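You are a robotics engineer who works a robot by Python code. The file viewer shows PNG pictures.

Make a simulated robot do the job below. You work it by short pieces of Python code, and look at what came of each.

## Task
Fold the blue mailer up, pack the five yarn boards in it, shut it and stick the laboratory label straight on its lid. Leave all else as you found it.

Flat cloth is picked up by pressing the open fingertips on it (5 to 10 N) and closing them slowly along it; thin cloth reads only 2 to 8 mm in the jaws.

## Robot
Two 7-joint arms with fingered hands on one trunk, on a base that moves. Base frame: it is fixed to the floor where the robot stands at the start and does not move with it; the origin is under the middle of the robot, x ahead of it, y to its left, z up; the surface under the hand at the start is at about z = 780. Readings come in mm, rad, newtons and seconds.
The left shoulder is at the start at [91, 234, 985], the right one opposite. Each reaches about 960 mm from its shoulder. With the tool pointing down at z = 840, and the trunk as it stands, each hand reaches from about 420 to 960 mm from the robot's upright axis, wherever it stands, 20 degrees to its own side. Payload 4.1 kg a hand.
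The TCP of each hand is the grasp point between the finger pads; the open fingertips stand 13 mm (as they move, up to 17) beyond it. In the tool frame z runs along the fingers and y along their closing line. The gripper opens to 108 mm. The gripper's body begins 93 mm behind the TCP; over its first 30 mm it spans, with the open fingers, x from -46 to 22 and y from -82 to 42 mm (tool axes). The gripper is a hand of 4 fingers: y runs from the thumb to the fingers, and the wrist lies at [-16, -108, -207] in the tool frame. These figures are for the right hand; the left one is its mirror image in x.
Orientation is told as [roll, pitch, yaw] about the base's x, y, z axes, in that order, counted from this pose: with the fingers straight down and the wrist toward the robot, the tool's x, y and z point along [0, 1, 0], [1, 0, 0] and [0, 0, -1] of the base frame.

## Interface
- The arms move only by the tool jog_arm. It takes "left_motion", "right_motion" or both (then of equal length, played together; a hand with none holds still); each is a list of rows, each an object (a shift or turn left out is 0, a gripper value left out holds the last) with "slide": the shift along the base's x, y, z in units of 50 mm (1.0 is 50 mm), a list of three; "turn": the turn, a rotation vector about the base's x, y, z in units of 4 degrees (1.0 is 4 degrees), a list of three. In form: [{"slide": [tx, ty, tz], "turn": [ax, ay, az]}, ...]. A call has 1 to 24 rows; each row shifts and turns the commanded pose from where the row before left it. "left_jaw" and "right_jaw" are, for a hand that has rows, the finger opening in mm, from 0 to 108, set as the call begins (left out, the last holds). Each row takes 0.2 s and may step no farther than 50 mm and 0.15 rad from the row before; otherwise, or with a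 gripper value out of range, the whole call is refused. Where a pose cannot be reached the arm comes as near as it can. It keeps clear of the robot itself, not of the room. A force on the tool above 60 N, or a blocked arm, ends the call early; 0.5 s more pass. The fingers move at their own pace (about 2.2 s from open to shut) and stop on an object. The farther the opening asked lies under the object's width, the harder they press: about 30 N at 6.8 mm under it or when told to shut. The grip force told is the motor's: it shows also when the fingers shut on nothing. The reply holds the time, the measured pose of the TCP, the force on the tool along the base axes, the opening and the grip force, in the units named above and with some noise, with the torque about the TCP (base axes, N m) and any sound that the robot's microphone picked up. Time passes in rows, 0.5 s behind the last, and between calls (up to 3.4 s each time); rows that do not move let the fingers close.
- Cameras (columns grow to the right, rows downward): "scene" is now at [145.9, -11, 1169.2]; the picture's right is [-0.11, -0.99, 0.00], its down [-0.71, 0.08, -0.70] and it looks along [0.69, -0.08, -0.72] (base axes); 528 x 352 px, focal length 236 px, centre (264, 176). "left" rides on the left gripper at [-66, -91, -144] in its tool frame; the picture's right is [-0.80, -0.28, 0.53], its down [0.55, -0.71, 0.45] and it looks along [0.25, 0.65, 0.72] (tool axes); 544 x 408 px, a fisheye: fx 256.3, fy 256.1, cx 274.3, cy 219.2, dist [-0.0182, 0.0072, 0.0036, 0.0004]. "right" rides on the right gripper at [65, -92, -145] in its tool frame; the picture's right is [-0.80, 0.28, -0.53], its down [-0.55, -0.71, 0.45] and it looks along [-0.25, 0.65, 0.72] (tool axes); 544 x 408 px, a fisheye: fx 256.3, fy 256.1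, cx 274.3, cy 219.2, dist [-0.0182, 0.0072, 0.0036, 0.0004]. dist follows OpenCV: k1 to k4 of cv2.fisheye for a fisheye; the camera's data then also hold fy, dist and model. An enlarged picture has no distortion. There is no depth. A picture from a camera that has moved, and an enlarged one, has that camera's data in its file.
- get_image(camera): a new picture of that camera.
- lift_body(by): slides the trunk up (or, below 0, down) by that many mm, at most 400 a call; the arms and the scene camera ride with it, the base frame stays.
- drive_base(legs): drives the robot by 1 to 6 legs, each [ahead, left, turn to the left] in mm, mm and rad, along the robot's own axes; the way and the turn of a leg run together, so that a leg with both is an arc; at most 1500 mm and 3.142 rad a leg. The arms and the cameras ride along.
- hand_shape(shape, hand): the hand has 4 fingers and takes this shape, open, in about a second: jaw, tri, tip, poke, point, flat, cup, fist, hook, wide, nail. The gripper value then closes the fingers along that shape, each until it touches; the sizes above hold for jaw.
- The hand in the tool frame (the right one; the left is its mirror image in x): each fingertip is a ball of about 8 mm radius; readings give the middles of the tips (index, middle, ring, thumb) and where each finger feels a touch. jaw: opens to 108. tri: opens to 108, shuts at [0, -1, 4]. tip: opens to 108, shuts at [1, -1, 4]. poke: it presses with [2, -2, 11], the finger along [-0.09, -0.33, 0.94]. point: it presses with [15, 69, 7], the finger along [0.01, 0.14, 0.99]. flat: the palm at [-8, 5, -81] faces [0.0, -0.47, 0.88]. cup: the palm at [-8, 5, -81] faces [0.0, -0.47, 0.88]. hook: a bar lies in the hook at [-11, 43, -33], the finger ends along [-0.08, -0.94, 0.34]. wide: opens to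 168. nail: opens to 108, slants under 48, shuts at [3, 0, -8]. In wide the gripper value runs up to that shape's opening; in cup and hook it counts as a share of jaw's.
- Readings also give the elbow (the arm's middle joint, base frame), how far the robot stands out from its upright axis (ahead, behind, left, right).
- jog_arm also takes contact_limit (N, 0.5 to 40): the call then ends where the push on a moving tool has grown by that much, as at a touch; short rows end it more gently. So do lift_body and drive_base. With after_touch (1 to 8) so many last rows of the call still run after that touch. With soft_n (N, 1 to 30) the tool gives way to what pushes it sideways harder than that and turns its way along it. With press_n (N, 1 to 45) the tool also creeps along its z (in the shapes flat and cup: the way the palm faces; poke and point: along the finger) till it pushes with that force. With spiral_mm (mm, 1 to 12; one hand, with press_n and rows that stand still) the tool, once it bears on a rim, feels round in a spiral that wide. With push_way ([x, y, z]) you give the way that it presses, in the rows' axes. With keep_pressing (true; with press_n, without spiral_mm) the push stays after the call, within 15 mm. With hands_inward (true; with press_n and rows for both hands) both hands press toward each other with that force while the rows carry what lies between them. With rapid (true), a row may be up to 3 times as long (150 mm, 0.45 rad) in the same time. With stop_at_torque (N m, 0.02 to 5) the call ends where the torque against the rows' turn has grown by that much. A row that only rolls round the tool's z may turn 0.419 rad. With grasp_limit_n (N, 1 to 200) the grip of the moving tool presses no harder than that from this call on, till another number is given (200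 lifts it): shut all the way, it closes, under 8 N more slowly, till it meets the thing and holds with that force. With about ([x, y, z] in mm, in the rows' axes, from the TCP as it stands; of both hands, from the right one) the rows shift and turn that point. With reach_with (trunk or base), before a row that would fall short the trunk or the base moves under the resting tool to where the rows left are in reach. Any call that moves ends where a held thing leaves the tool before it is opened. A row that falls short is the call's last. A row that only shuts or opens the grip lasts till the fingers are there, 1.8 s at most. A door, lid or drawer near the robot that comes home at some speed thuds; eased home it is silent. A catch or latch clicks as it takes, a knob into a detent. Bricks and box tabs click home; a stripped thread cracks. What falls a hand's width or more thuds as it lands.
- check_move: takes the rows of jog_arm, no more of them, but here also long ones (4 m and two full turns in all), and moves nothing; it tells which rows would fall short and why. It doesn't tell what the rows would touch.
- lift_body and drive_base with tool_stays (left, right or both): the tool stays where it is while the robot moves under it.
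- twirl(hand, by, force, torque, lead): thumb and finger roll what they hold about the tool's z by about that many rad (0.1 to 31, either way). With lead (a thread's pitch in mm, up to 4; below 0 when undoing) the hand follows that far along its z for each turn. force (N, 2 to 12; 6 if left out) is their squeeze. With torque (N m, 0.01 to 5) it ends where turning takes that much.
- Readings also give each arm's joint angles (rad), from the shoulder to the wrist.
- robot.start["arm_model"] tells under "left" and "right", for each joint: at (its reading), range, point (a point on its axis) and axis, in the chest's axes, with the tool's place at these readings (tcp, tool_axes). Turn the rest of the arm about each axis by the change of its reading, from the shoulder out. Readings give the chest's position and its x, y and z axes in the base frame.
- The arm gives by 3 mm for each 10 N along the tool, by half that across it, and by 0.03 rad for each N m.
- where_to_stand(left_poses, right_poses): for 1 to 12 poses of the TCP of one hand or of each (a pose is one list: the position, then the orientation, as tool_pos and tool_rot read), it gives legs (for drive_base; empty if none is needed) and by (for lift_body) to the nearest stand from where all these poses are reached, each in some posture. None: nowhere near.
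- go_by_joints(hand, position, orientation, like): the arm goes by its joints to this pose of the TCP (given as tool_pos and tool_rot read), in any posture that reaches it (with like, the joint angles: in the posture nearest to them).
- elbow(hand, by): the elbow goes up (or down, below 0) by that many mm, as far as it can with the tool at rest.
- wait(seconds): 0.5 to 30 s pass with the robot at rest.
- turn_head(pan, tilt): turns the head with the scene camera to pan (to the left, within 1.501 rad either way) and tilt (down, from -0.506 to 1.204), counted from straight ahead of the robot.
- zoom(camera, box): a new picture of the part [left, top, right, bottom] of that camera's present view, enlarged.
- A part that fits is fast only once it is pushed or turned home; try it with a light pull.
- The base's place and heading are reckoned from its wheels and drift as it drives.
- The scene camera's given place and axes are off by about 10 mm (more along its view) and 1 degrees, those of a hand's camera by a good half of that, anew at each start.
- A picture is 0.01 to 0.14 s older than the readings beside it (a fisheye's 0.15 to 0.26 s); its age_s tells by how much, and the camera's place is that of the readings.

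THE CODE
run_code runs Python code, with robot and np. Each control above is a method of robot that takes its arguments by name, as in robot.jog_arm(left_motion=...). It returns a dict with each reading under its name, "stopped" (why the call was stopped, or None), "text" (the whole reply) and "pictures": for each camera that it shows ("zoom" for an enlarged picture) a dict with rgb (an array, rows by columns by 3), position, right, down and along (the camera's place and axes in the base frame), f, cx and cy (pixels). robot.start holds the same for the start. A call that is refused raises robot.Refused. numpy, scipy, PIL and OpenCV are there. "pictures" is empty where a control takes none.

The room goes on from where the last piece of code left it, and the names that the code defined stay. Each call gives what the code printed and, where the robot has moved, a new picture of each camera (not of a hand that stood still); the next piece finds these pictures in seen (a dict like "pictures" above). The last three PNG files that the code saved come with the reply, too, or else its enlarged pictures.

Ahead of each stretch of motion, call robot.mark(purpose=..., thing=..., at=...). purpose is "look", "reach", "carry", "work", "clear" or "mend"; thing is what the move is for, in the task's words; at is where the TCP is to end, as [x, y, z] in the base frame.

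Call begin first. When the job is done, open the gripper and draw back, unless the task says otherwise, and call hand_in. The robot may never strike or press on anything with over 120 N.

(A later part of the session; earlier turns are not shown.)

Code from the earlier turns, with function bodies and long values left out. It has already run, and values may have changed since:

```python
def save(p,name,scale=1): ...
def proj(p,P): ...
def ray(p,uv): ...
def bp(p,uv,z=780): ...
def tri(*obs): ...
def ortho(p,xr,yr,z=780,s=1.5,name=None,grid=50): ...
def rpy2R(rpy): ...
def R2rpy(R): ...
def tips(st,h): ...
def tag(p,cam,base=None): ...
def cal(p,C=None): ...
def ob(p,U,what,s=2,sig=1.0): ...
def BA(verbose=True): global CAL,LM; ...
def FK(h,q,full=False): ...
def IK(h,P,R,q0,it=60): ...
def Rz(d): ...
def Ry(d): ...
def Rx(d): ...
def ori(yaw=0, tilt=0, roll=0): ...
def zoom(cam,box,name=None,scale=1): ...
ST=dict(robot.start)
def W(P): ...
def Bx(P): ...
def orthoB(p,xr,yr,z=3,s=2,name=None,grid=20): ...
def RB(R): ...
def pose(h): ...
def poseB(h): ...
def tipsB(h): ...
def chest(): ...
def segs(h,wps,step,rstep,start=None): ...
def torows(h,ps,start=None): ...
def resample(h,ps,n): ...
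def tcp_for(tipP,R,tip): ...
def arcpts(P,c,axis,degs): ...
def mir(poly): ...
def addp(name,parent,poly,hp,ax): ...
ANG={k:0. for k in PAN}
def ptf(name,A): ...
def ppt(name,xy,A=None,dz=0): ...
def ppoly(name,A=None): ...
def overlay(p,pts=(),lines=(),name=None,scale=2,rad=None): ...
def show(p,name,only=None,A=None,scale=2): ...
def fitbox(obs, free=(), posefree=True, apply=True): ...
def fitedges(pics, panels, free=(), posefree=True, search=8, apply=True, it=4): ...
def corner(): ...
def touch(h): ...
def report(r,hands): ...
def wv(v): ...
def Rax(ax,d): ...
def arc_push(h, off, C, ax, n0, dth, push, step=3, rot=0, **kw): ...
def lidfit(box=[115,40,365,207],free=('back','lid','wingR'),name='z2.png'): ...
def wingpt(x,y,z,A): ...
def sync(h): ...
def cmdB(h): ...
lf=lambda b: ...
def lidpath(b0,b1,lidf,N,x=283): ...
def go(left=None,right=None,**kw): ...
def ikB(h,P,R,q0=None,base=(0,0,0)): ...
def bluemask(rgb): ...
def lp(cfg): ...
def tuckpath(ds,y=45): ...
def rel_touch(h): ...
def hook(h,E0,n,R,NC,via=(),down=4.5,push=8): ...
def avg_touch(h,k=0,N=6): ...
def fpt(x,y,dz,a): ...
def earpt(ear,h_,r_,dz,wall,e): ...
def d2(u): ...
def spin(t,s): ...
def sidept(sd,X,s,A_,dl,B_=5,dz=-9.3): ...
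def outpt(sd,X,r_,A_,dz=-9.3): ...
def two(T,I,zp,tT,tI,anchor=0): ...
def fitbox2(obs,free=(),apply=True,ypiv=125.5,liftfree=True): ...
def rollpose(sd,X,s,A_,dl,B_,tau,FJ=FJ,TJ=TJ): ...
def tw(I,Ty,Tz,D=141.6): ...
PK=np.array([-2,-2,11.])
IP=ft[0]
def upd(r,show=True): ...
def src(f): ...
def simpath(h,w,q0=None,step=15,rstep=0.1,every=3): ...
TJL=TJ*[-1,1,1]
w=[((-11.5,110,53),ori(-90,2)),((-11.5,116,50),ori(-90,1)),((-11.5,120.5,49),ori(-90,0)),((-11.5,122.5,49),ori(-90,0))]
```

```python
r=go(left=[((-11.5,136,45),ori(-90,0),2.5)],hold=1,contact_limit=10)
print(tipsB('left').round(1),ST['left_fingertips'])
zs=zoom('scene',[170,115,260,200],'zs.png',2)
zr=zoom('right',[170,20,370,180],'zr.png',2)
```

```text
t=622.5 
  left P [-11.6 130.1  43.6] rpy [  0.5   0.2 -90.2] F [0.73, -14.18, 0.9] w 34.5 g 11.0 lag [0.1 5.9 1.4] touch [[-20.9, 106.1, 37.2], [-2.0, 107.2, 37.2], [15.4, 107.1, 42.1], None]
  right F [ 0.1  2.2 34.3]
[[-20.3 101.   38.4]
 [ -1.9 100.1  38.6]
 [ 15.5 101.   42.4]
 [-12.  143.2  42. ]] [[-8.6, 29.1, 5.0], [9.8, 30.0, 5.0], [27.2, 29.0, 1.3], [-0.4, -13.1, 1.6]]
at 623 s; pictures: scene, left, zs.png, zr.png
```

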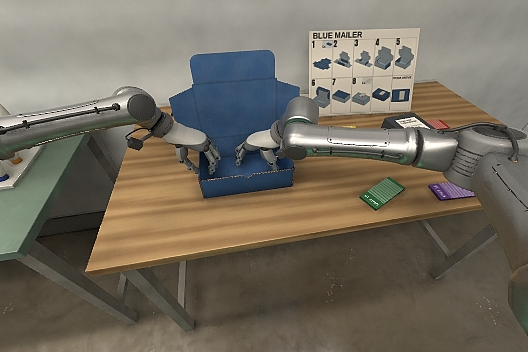

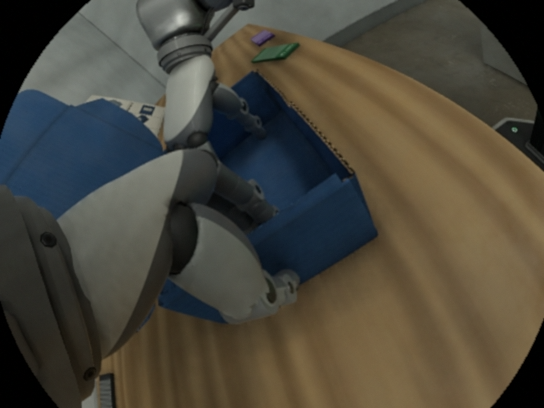

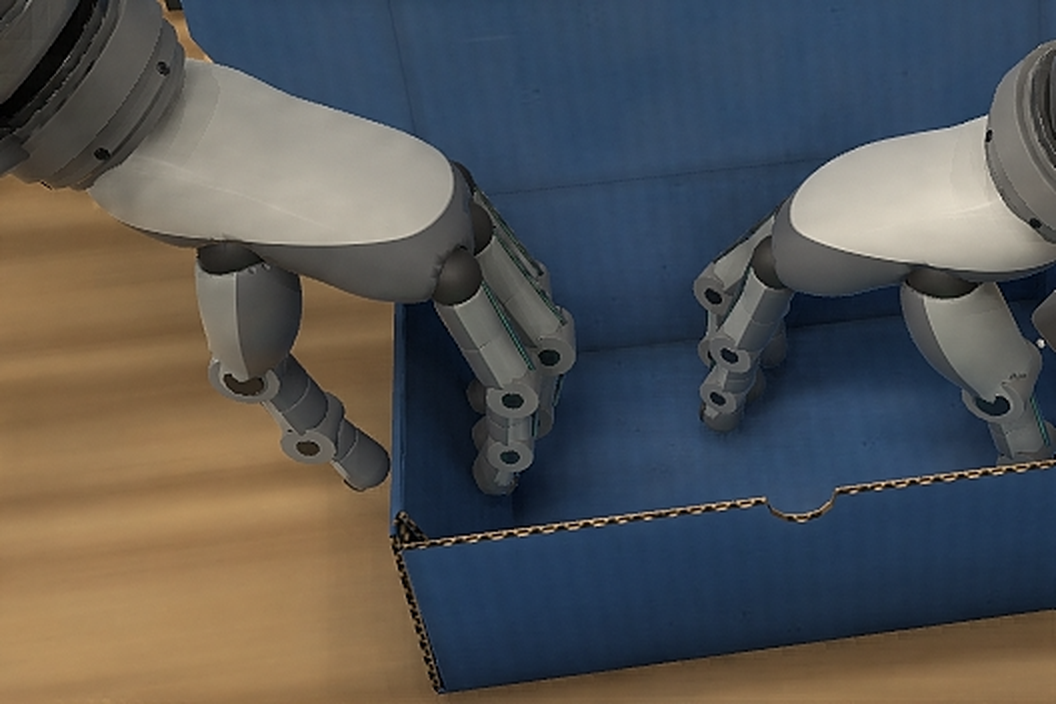

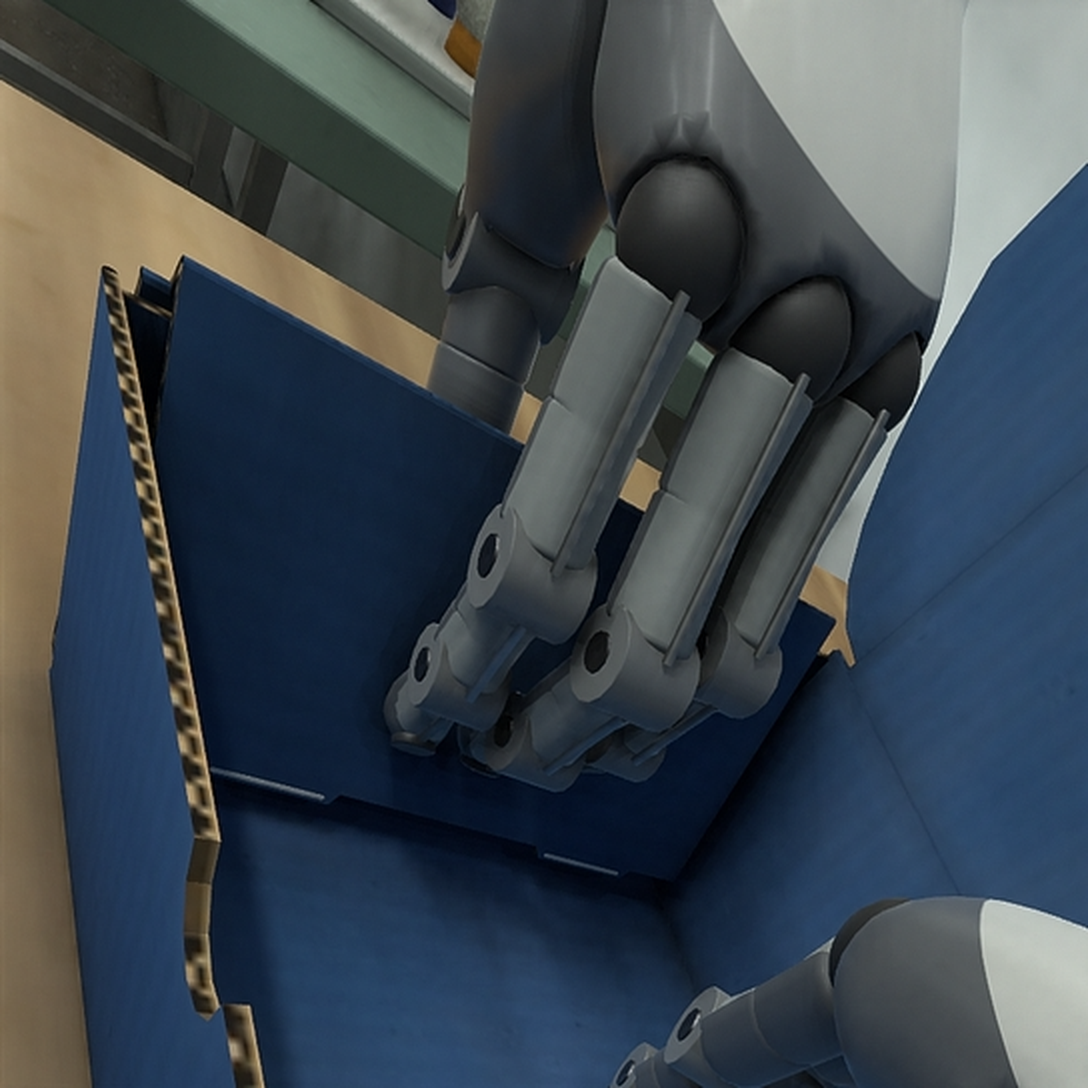

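```python
r=go(left=[((-11.5,119,44),ori(-90,0),4)],hold=6,left_jaw=0,grasp_limit_n=14)
print(tipsB('left').round(1),ST['left_fingertips'])
zs=zoom('scene',[170,115,260,200],'zs.png',2)
zr=zoom('right',[170,20,370,180],'zr.png',2)
```

```text
t=627.7 
  left P [-11.8 120.9  43.4] rpy [  0.2   0.4 -90. ] F [-2.98, 6.14, 4.69] w 24.3 g 13.8 lag [ 0.3 -1.9  0.6] touch [[-21.2, 107.3, 37.2], [-1.3, 106.7, 37.3], [15.5, 108.3, 41.2], [-12.6, 127.0, 42.4]]
  right F [ 1.7  0.  32.2]
[[-20.2 101.7  39.4]
 [ -1.8 100.9  38.5]
 [ 15.3 101.4  43.7]
 [-12.7 132.8  42.1]] [[-8.5, 19.2, 3.8], [9.9, 20.1, 4.8], [27.1, 19.5, -0.3], [-0.9, -11.9, 1.4]]
at 628 s; pictures: scene, left, zs.png, zr.png
```

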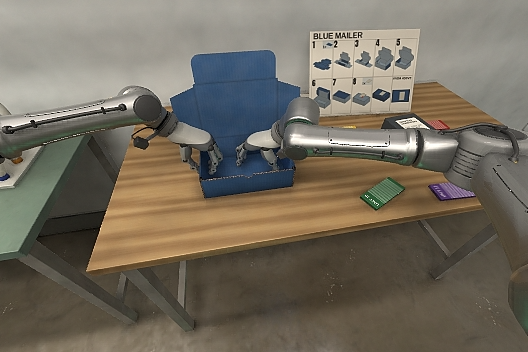

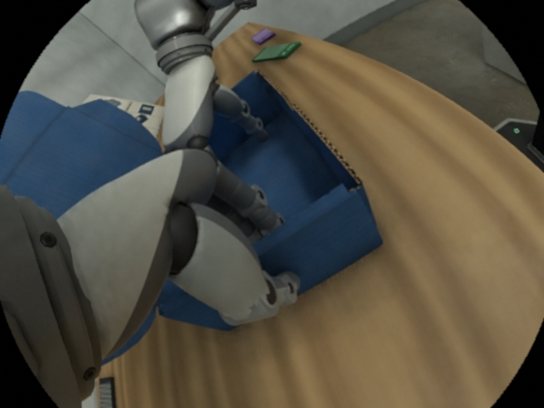

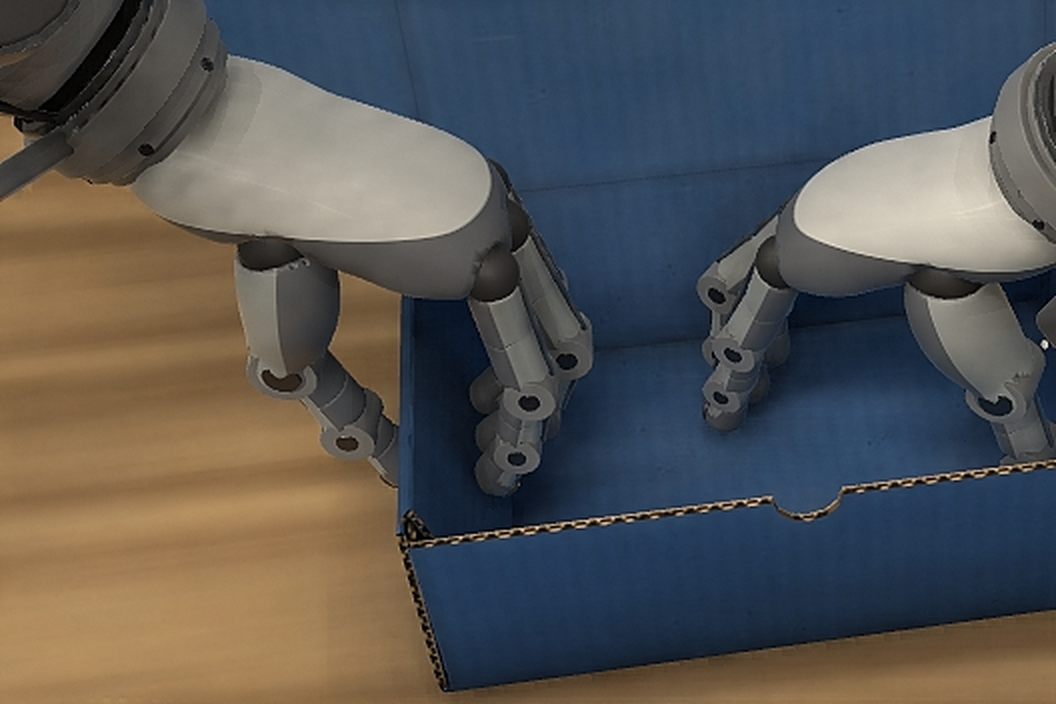

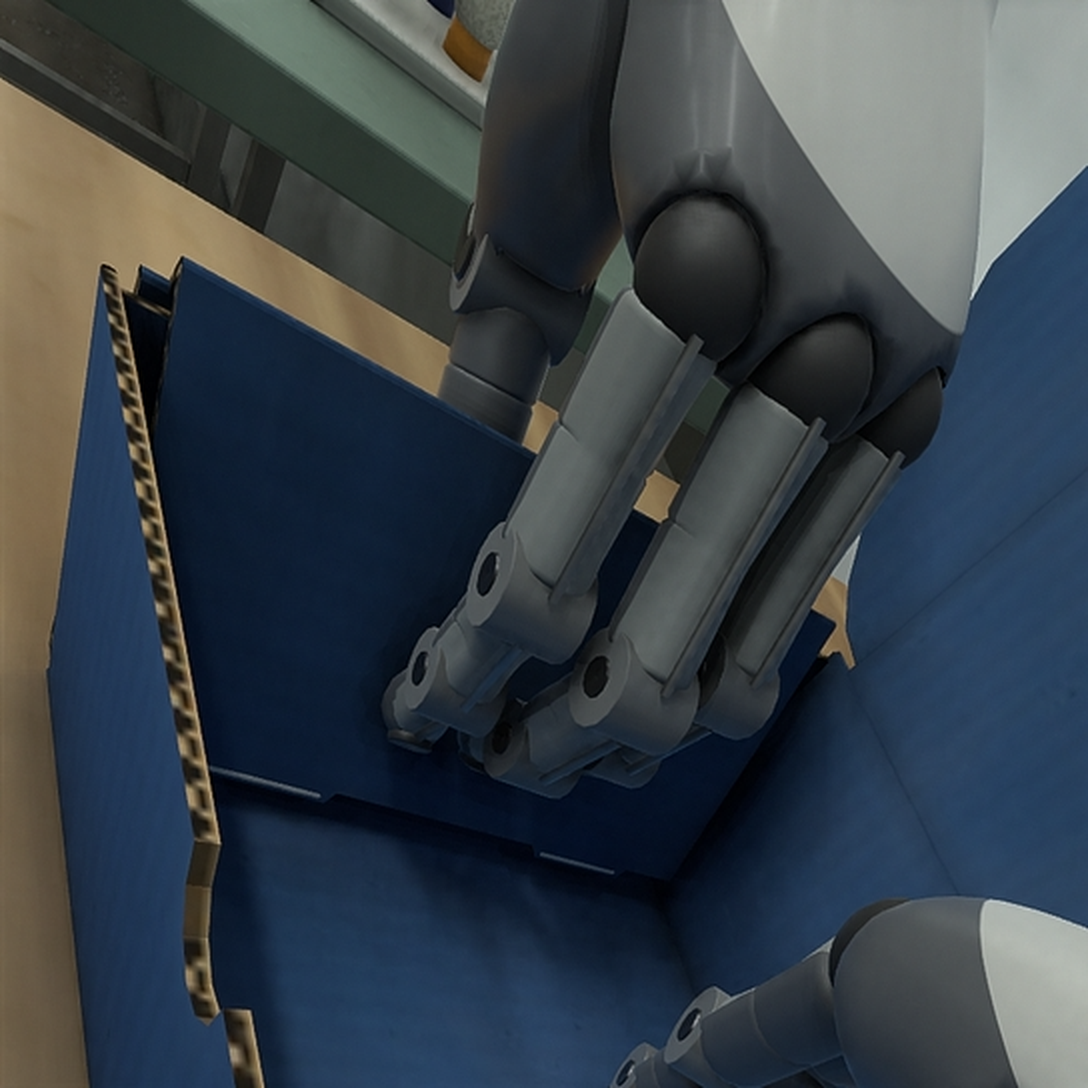

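```python
z1=zoom('scene',[190,165,220,185],'z1.png',2)
z2=zoom('right',[170,28,230,88],'z2.png',2)
z3=zoom('right',[190,100,310,150],'z3.png',2)
```

```text
at 631 s; pictures: z1.png, z2.png, z3.png
```

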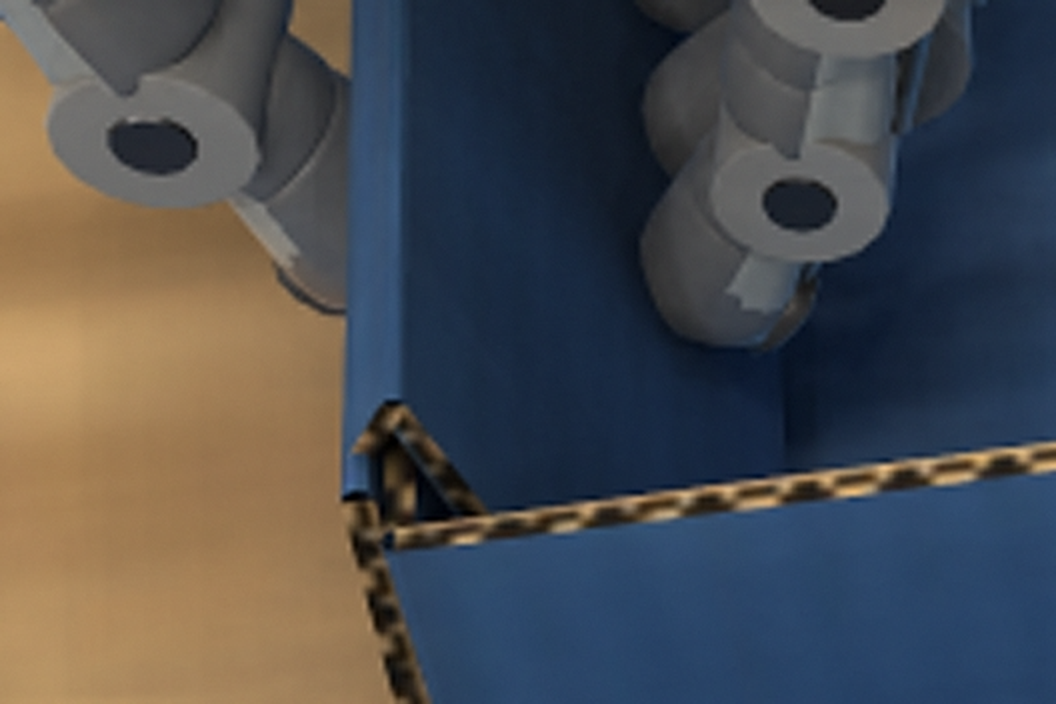

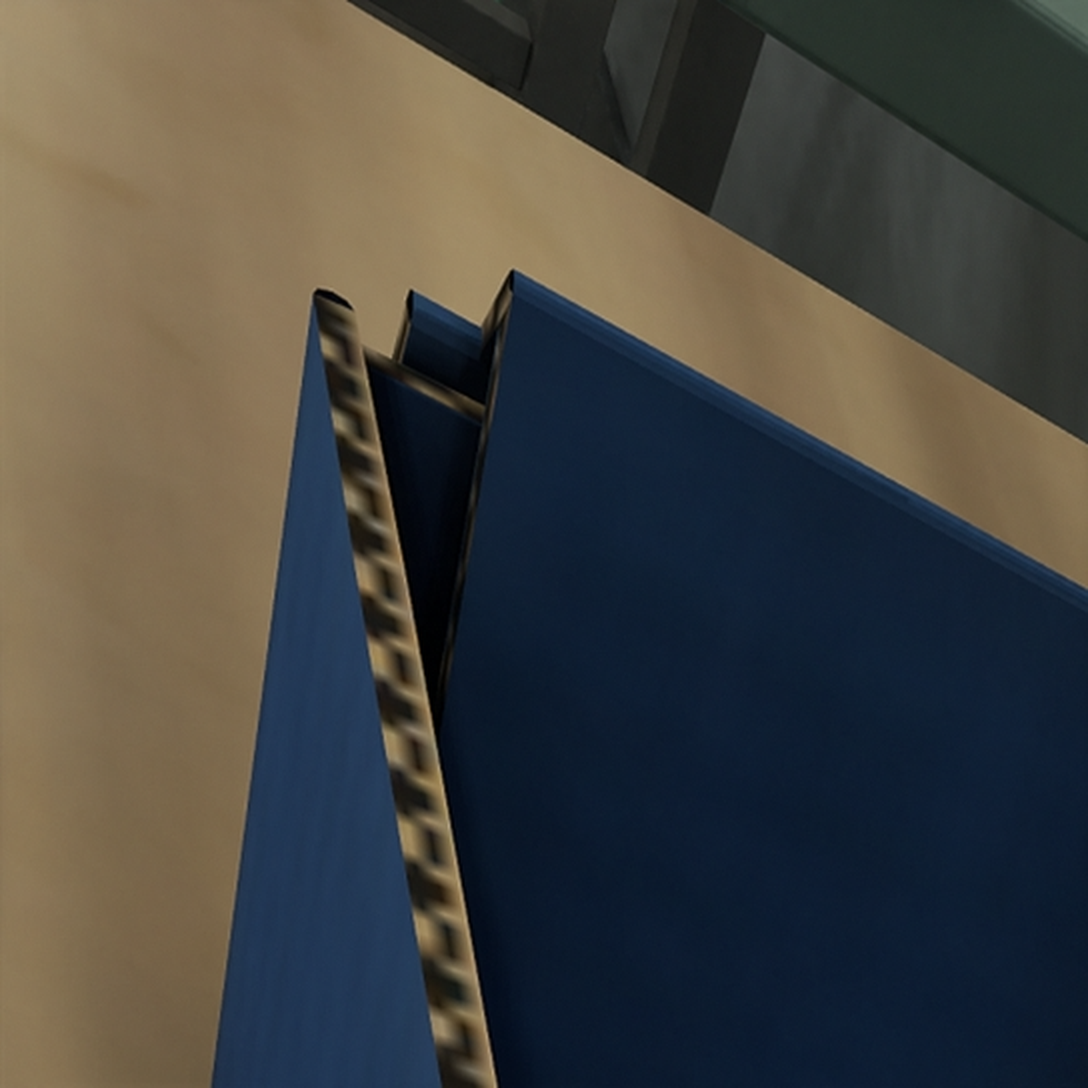

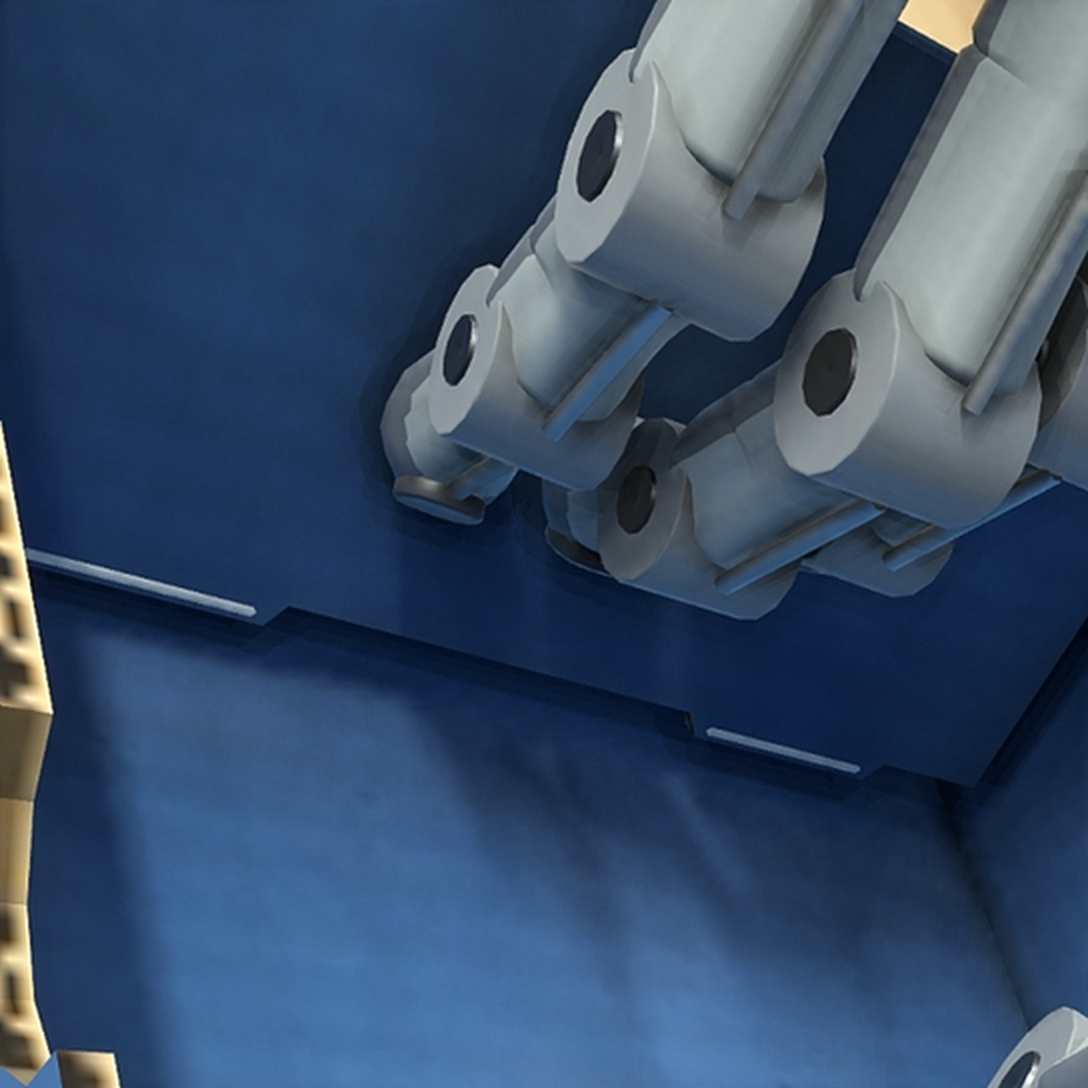

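```python
obs=[(z1,(361,497),'outL',(-83,202.5)),(z1,(394,412),'inL',(-78.5,209.3)),(z1,(392,540),'front',(-158.3,122.3)),(z2,(410,302),'outL',(-83,202.5)),(z2,(508,285),'inL',(-78.5,209.3)),(z2,(332,298),'front',(-158.3,122.3)),
(z3,(975,783),'inL',(75.7,283,-1.3)),(z3,(290,607),'inL',(-27,283,-1.3)),(z3,(688,711),'inL',(27,283,-1.3)),(zs,(444,690),'outL',(-83,125.5)),(zr,(835,620),'inL',(78.5,209.3)),(zr,(848,655),'back',(158,122.3))]
ANG.update(outL=90,spineL=45,inL=122)
fitbox2(obs,free=['outL','spineL','inL','front','back'],liftfree=False,apply=False)
print(PK,IP)
PKR=np.array([2,-2,11.]); IPR=np.array(IP)*[-1,1,1]
for yw,tl,ro in [(15,15,0),(25,15,0),(35,15,0),(15,15,10)]:
    R=ori(yw,tl,ro); print(yw,ikB('right',tcp_for((-62,120,95),R,IPR),R))
print(ST['right_joint angles'])
```

```text
shift [-2.23, 0.24, -0.4] lift -0.00 {'outL': 90.5, 'spineL': 40.9, 'inL': 123.2, 'front': 85.9, 'back': 82.9} res [7.2, 7.5, 3.8, 4.8, 3.2, 8.5, 5.4, 6.5, 7.2, 3.3, 3.1, 1.4]
[-2. -2. 11.] [-3.  -0.4  3.1]
15 (array([ 1.2,  0.5, -1.3,  2. ,  0.3, -1.5,  1.4]), 'err 0/0 margin 0.47(j4) elbow [-241. -272.  206.] wrist [-210.   60.  270.]')
25 (array([ 1.1,  0.5, -1.2,  2.1,  0.4, -1.3,  1.3]), 'err 0/0 margin 0.46(j4) elbow [-250. -293.  201.] wrist [-198.   36.  270.]')
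35 (array([ 1.1,  0.6, -1.2,  2. ,  0.5, -1.2,  1.1]), 'err 0/0 margin 0.46(j4) elbow [-257. -311.  200.] wrist [-181.   13.  270.]')
15 (array([ 1. ,  0.5, -1.2,  2.1,  0.3, -1.4,  1.4]), 'err 0/0 margin 0.45(j4) elbow [-262. -296.  173.] wrist [-199.   26.  264.]')
[1.114, 0.831, -1.234, 1.834, 1.094, -0.822, 0.335]
at 631 s; pictures: none, as the robot has not moved
```

```python
sync('left'); P,R=poseB('left'); Tt=np.array(ST['left_fingertips'])[3]; T0=P+R@Tt
R1=ori(-90,-10)
r=go(left=[(tcp_for(T0+[0,1.0,-9],R1,Tt),R1,2)],rstep=0.04,hold=8,left_jaw=0,grasp_limit_n=26,press_n=28,push_way=[0,0,-1],keep_pressing=True)
print(tipsB('left').round(1),ST['left_fingertips'])
z1=zoom('scene',[190,165,220,185],'z1.png',2)
zr=zoom('right',[170,20,370,180],'zr.png',2)
```

```text
t=636.4 
  left P [-10.7 121.7  21.9] rpy [  0.2   9.7 -90. ] F [-2.34, 7.98, 22.59] w 17.4 g 26.7 lag [ 0.4 -0.7 -6.5] touch [[-17.7, 117.7, 19.9], [-1.2, 117.9, 18.9], None, [-11.5, 126.9, 23.5]]
  right F [ 0.8 -0.3 34.1]
[[-17.6 113.   19.8]
 [ -0.3 112.3  19. ]
 [ 16.2 111.   21.5]
 [-12.  132.3  24. ]] [[-6.9, 8.9, 0.6], [10.4, 9.7, 1.3], [26.9, 10.6, -1.3], [-1.3, -10.8, -0.3]]
at 637 s; pictures: scene, left, z1.png, zr.png
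```

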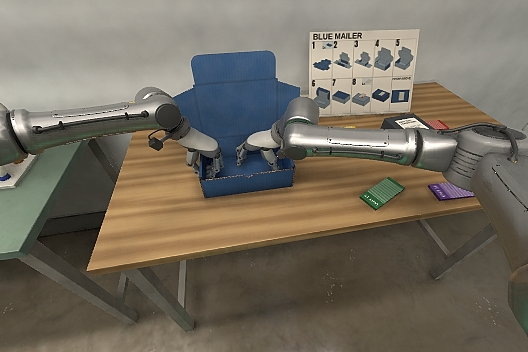

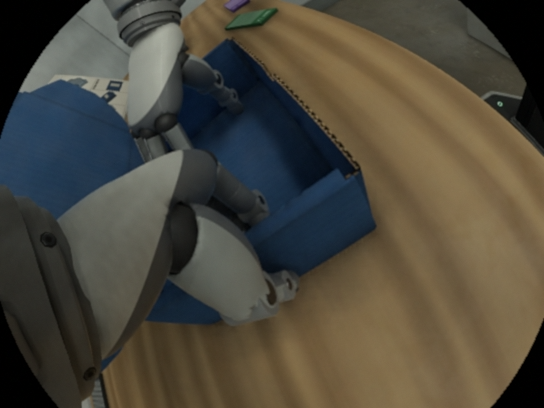

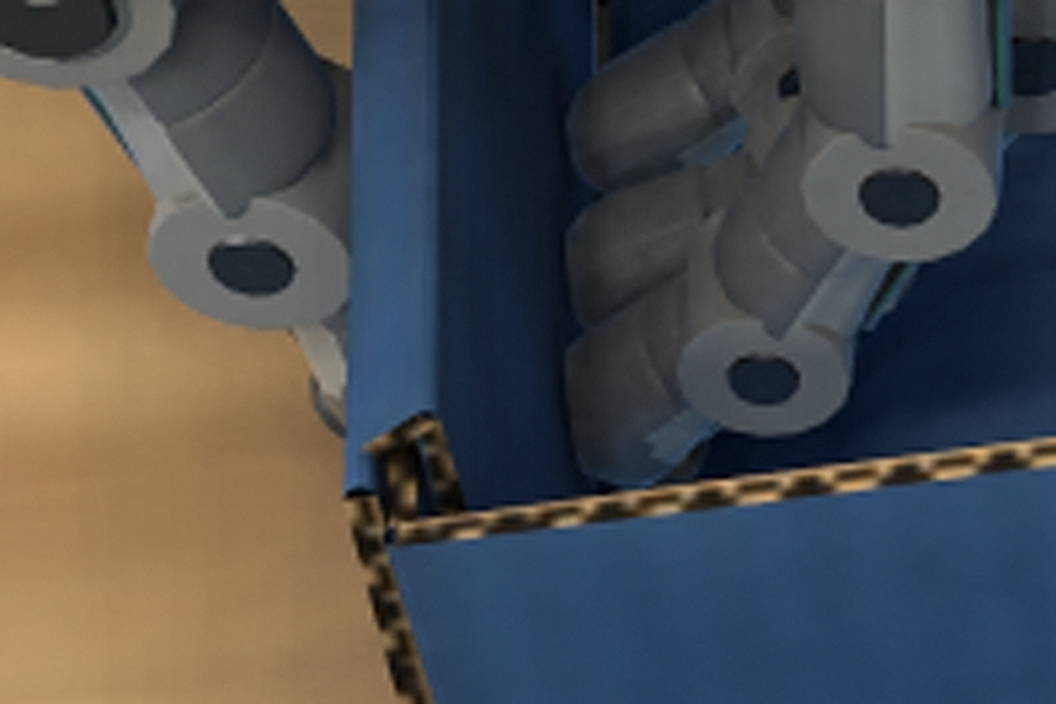

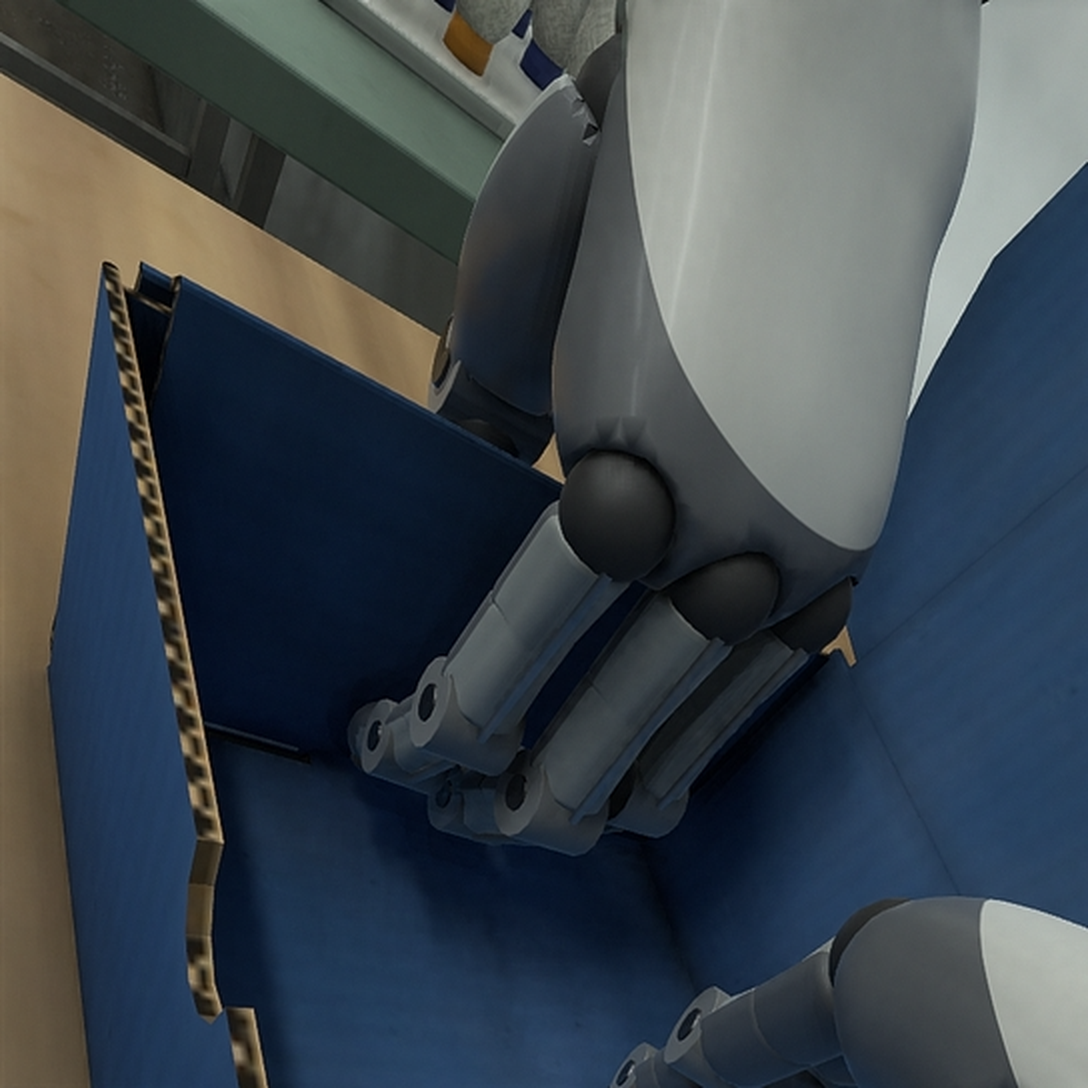

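```python
z3=zoom('right',[190,100,250,150],'z3.png',2)
z2=zoom('right',[170,28,230,88],'z2.png',2)
zs=zoom('scene',[170,115,260,200],'zs.png',2)
r=upd(robot.wait(seconds=0.5),False); report(r,['left']); print(tipsB('left').round(1))
```

```text
t=640.9 
  left P [ -9.8 121.5  14.3] rpy [  0.2   9.6 -90. ] F [-0.79, 7.3, 26.33] w 17.9 g 25.3 lag [-0.5 -0.5  1.1] touch [[-17.9, 116.7, 9.9], [-0.2, 117.6, 11.5], None, [-10.4, 128.0, 15.0]]
  right F [ 1.3  0.2 33.9]
[[-16.4 113.9  12.4]
 [  0.6 112.1  11.4]
 [ 17.9 109.9  12.7]
 [-11.1 132.1  16.4]]
at 641 s; pictures: scene, left, z3.png, z2.png, zs.png
```

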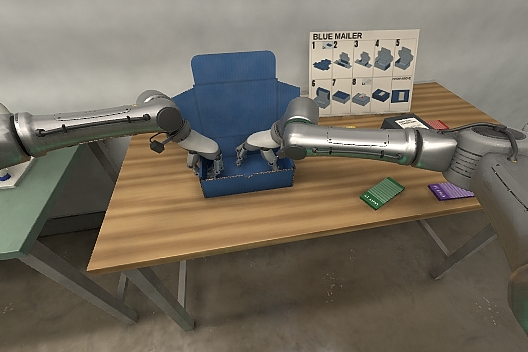

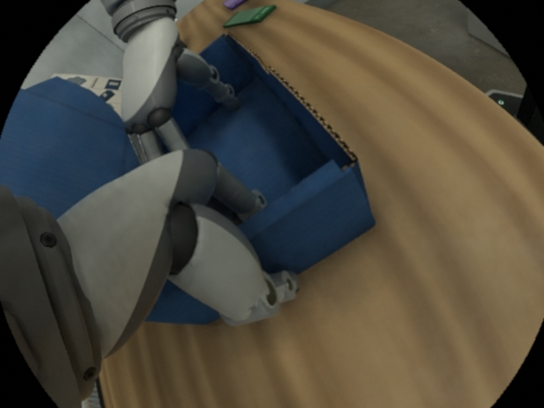

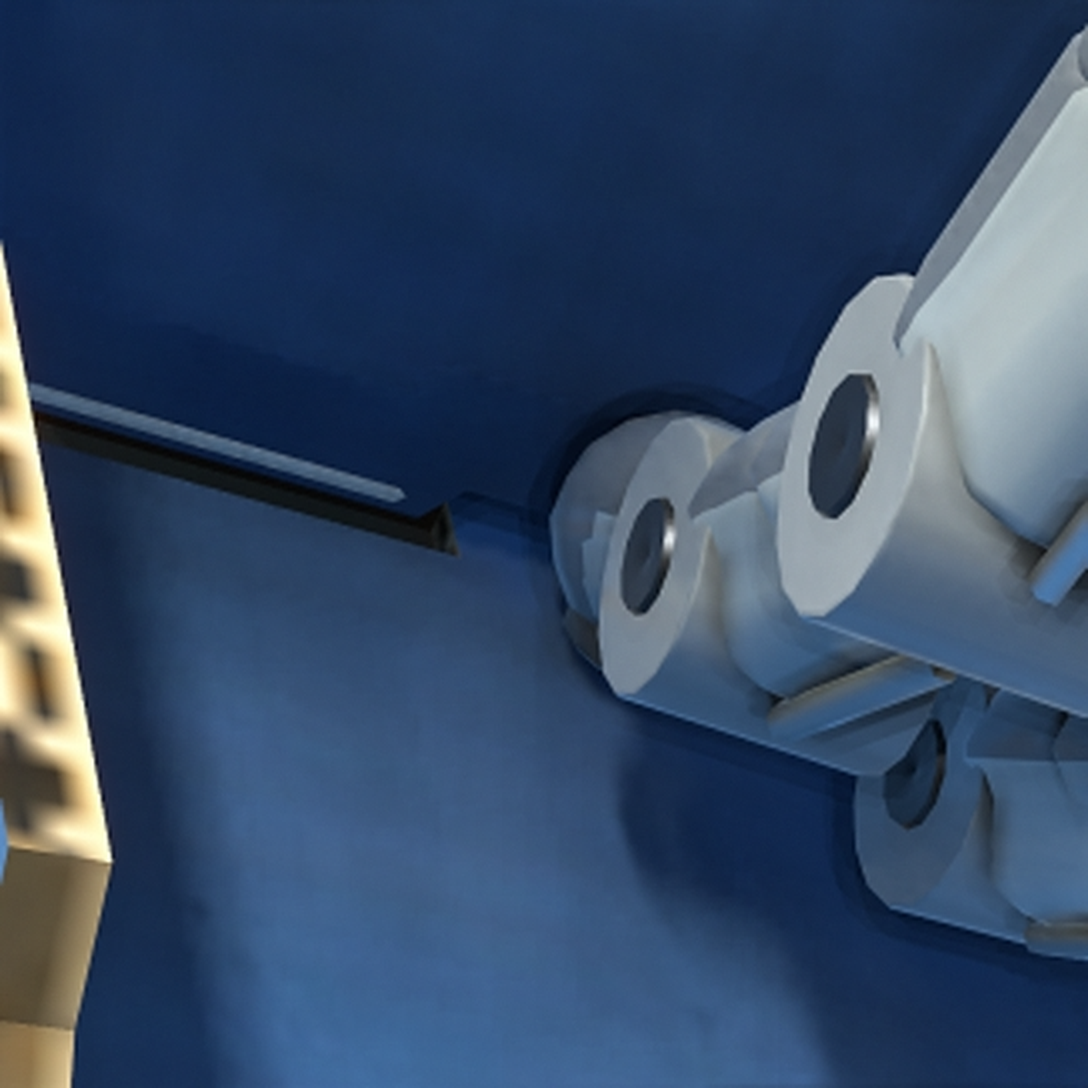

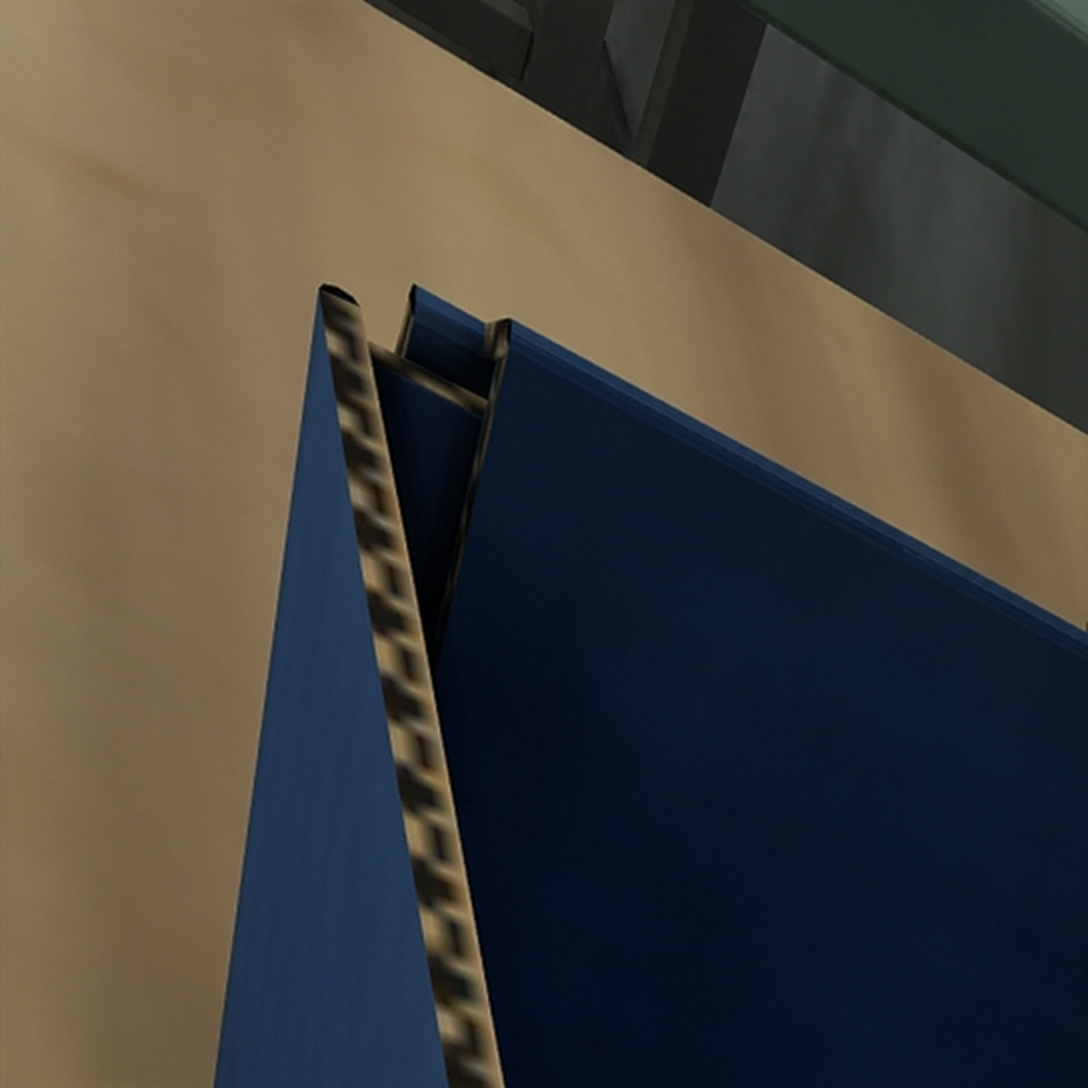

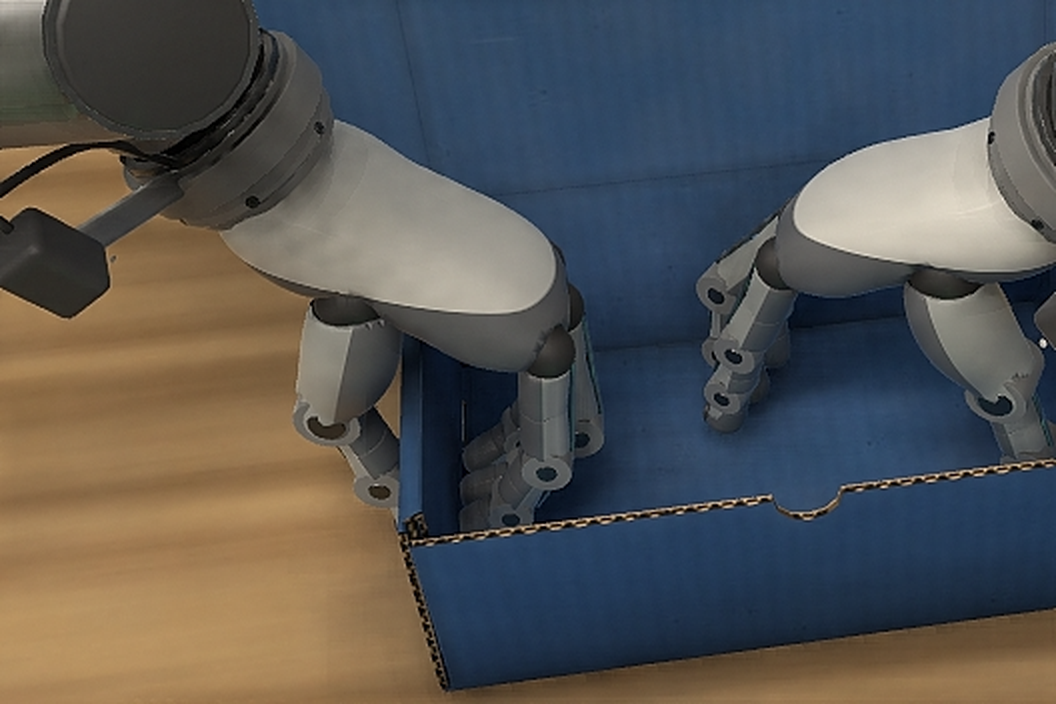

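```python
sync('left'); P,R=poseB('left'); print(P)
R1=ori(-90,-8)
r=go(left=[((-10,122.5,15),ori(-90,-9.6))],hold=3,left_jaw=0,grasp_limit_n=3)
print(tipsB('left').round(1))
r=go(left=[((-8,122.5,44),ori(-90,-4),6)],hold=1,left_jaw=0,grasp_limit_n=3)
print(tipsB('left').round(1))
z3=zoom('right',[190,100,310,150],'z3.png',2)
z1=zoom('scene',[190,165,220,185],'z1.png',2)
```

```text
[ -9.8 121.5  14.3]
t=644.4 
  left P [ -9.9 120.7  14.5] rpy [ -0.1   9.7 -89.8] F [1.13, 1.03, 10.22] w 18.9 g 3.2 lag [-0.1  1.8  0.5] touch [[-14.6, 113.9, 5.8], [4.2, 112.1, 2.6], None, [-9.3, 126.6, 14.9]]
  right F [ 1.   1.  33.2]
[[-18.3 111.   12. ]
 [  0.5 107.9   9.8]
 [ 18.2 107.9  12.3]
 [-10.  134.   14.4]]
t=646.5 
  left P [-10.  121.4  38.5] rpy [ -0.3   4.5 -90.2] F [-0.32, -1.95, 0.2] w 16.4 g 2.9 lag [2.  1.1 5.5] touch [[-19.2, 113.6, 32.8], [-0.5, 113.7, 32.9], [18.0, 115.1, 36.7], None]
  right F [ 1.   1.6 33.4]
[[-19.3 108.2  33.5]
 [ -0.2 106.9  33.3]
 [ 18.6 107.6  37.6]
 [-10.1 134.6  37.2]]
at 647 s; pictures: scene, left, z3.png, z1.png
```

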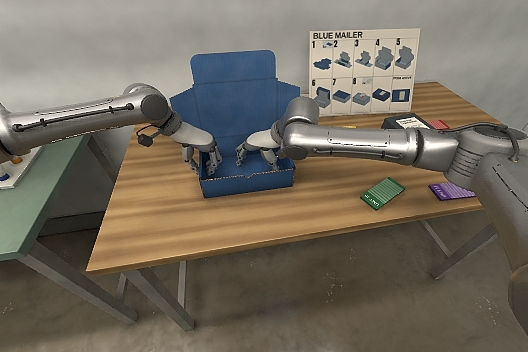

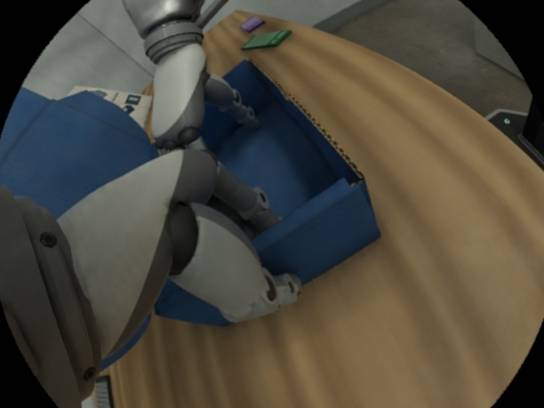

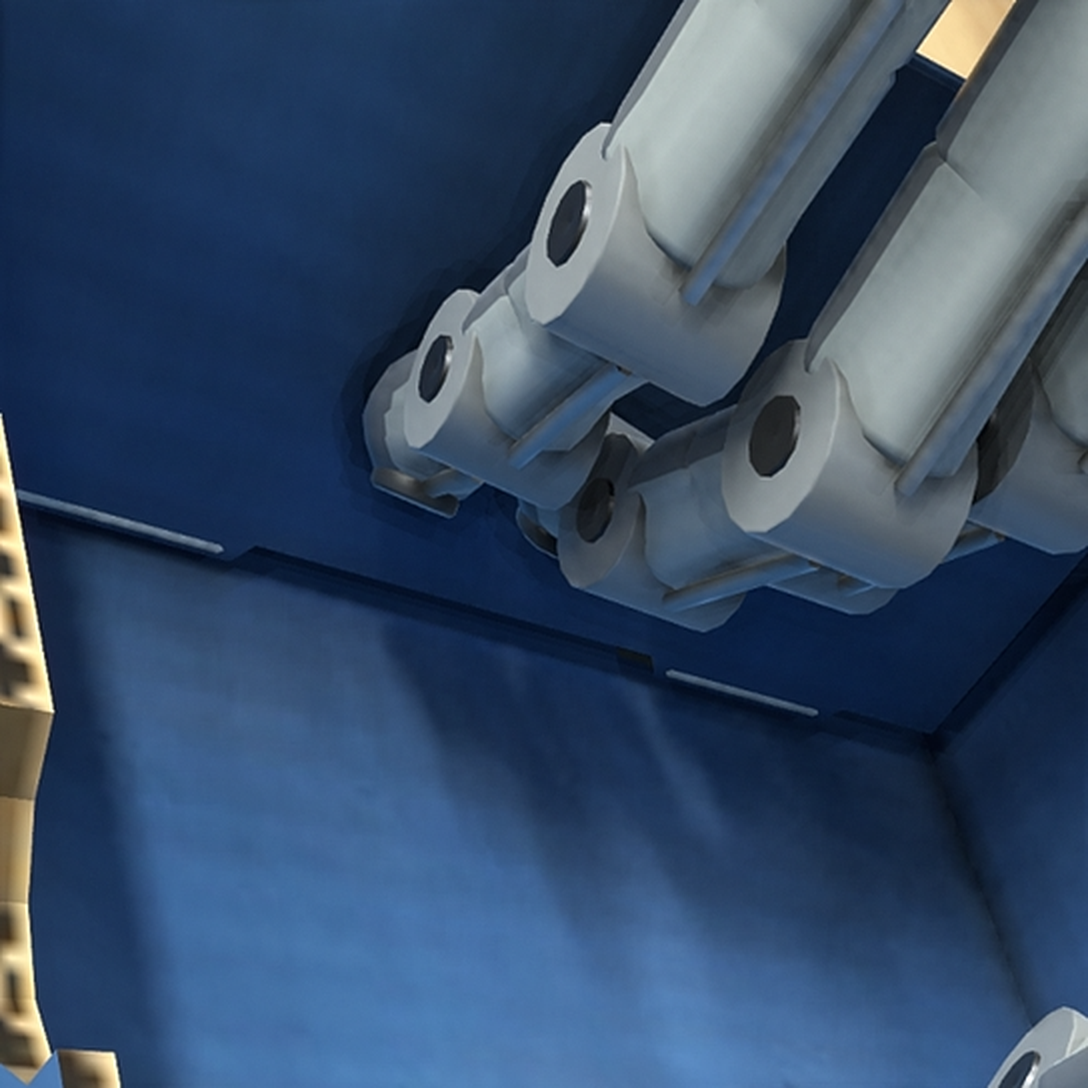

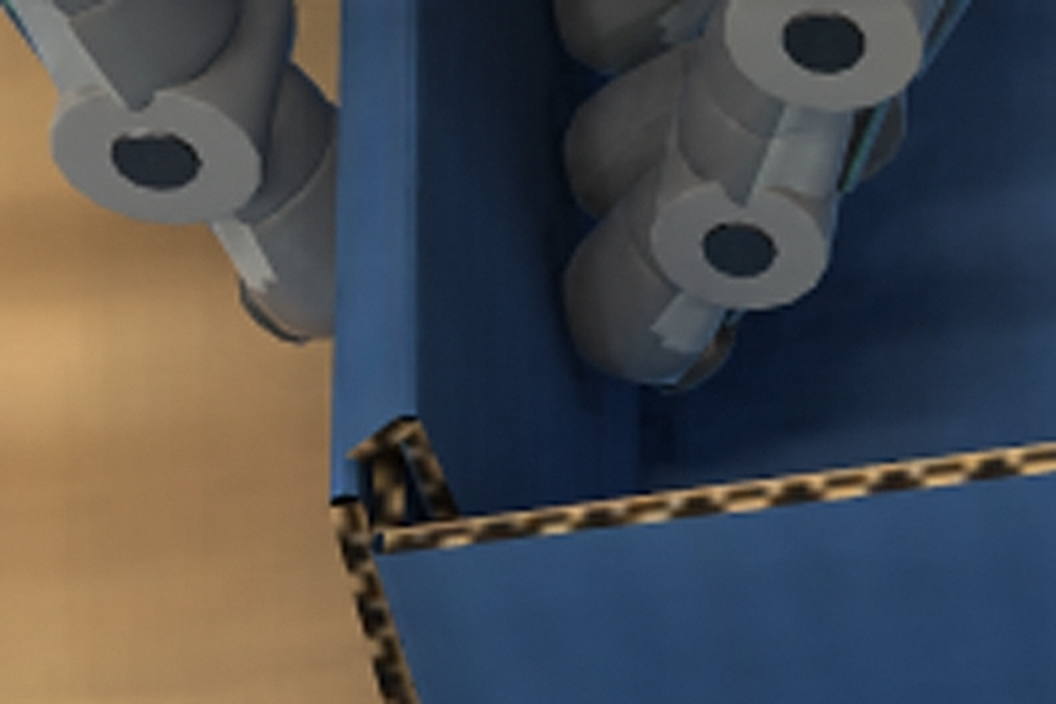

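```python
sync('left')
r=go(left=[((-10,121.5,37),ori(-90,-5),1),((-10,121.5,27),ori(-90,-11),1.5)],hold=2,left_jaw=0,grasp_limit_n=11)
print(tipsB('left').round(1))
z3=zoom('right',[190,100,310,150],'z3.png',2)
z1=zoom('scene',[190,165,220,185],'z1.png',2)
```

```text
t=651.9 
  left P [ -9.7 122.5  32.1] rpy [  0.4  11.  -89.8] F [-0.24, 0.37, 10.47] w 10.9 g 10.5 lag [-0.3 -1.  -5.1] touch [[-18.3, 118.3, 27.4], [0.3, 119.4, 27.0], [18.7, 117.6, 30.5], [-9.9, 127.5, 31.9]]
  right F [ 1.2  0.3 33.4]
[[-18.6 111.7  27.1]
 [  0.3 112.2  26.9]
 [ 18.9 111.8  31.2]
 [-10.5 133.4  31.5]]
at 653 s; pictures: scene, left, z3.png, z1.png
```

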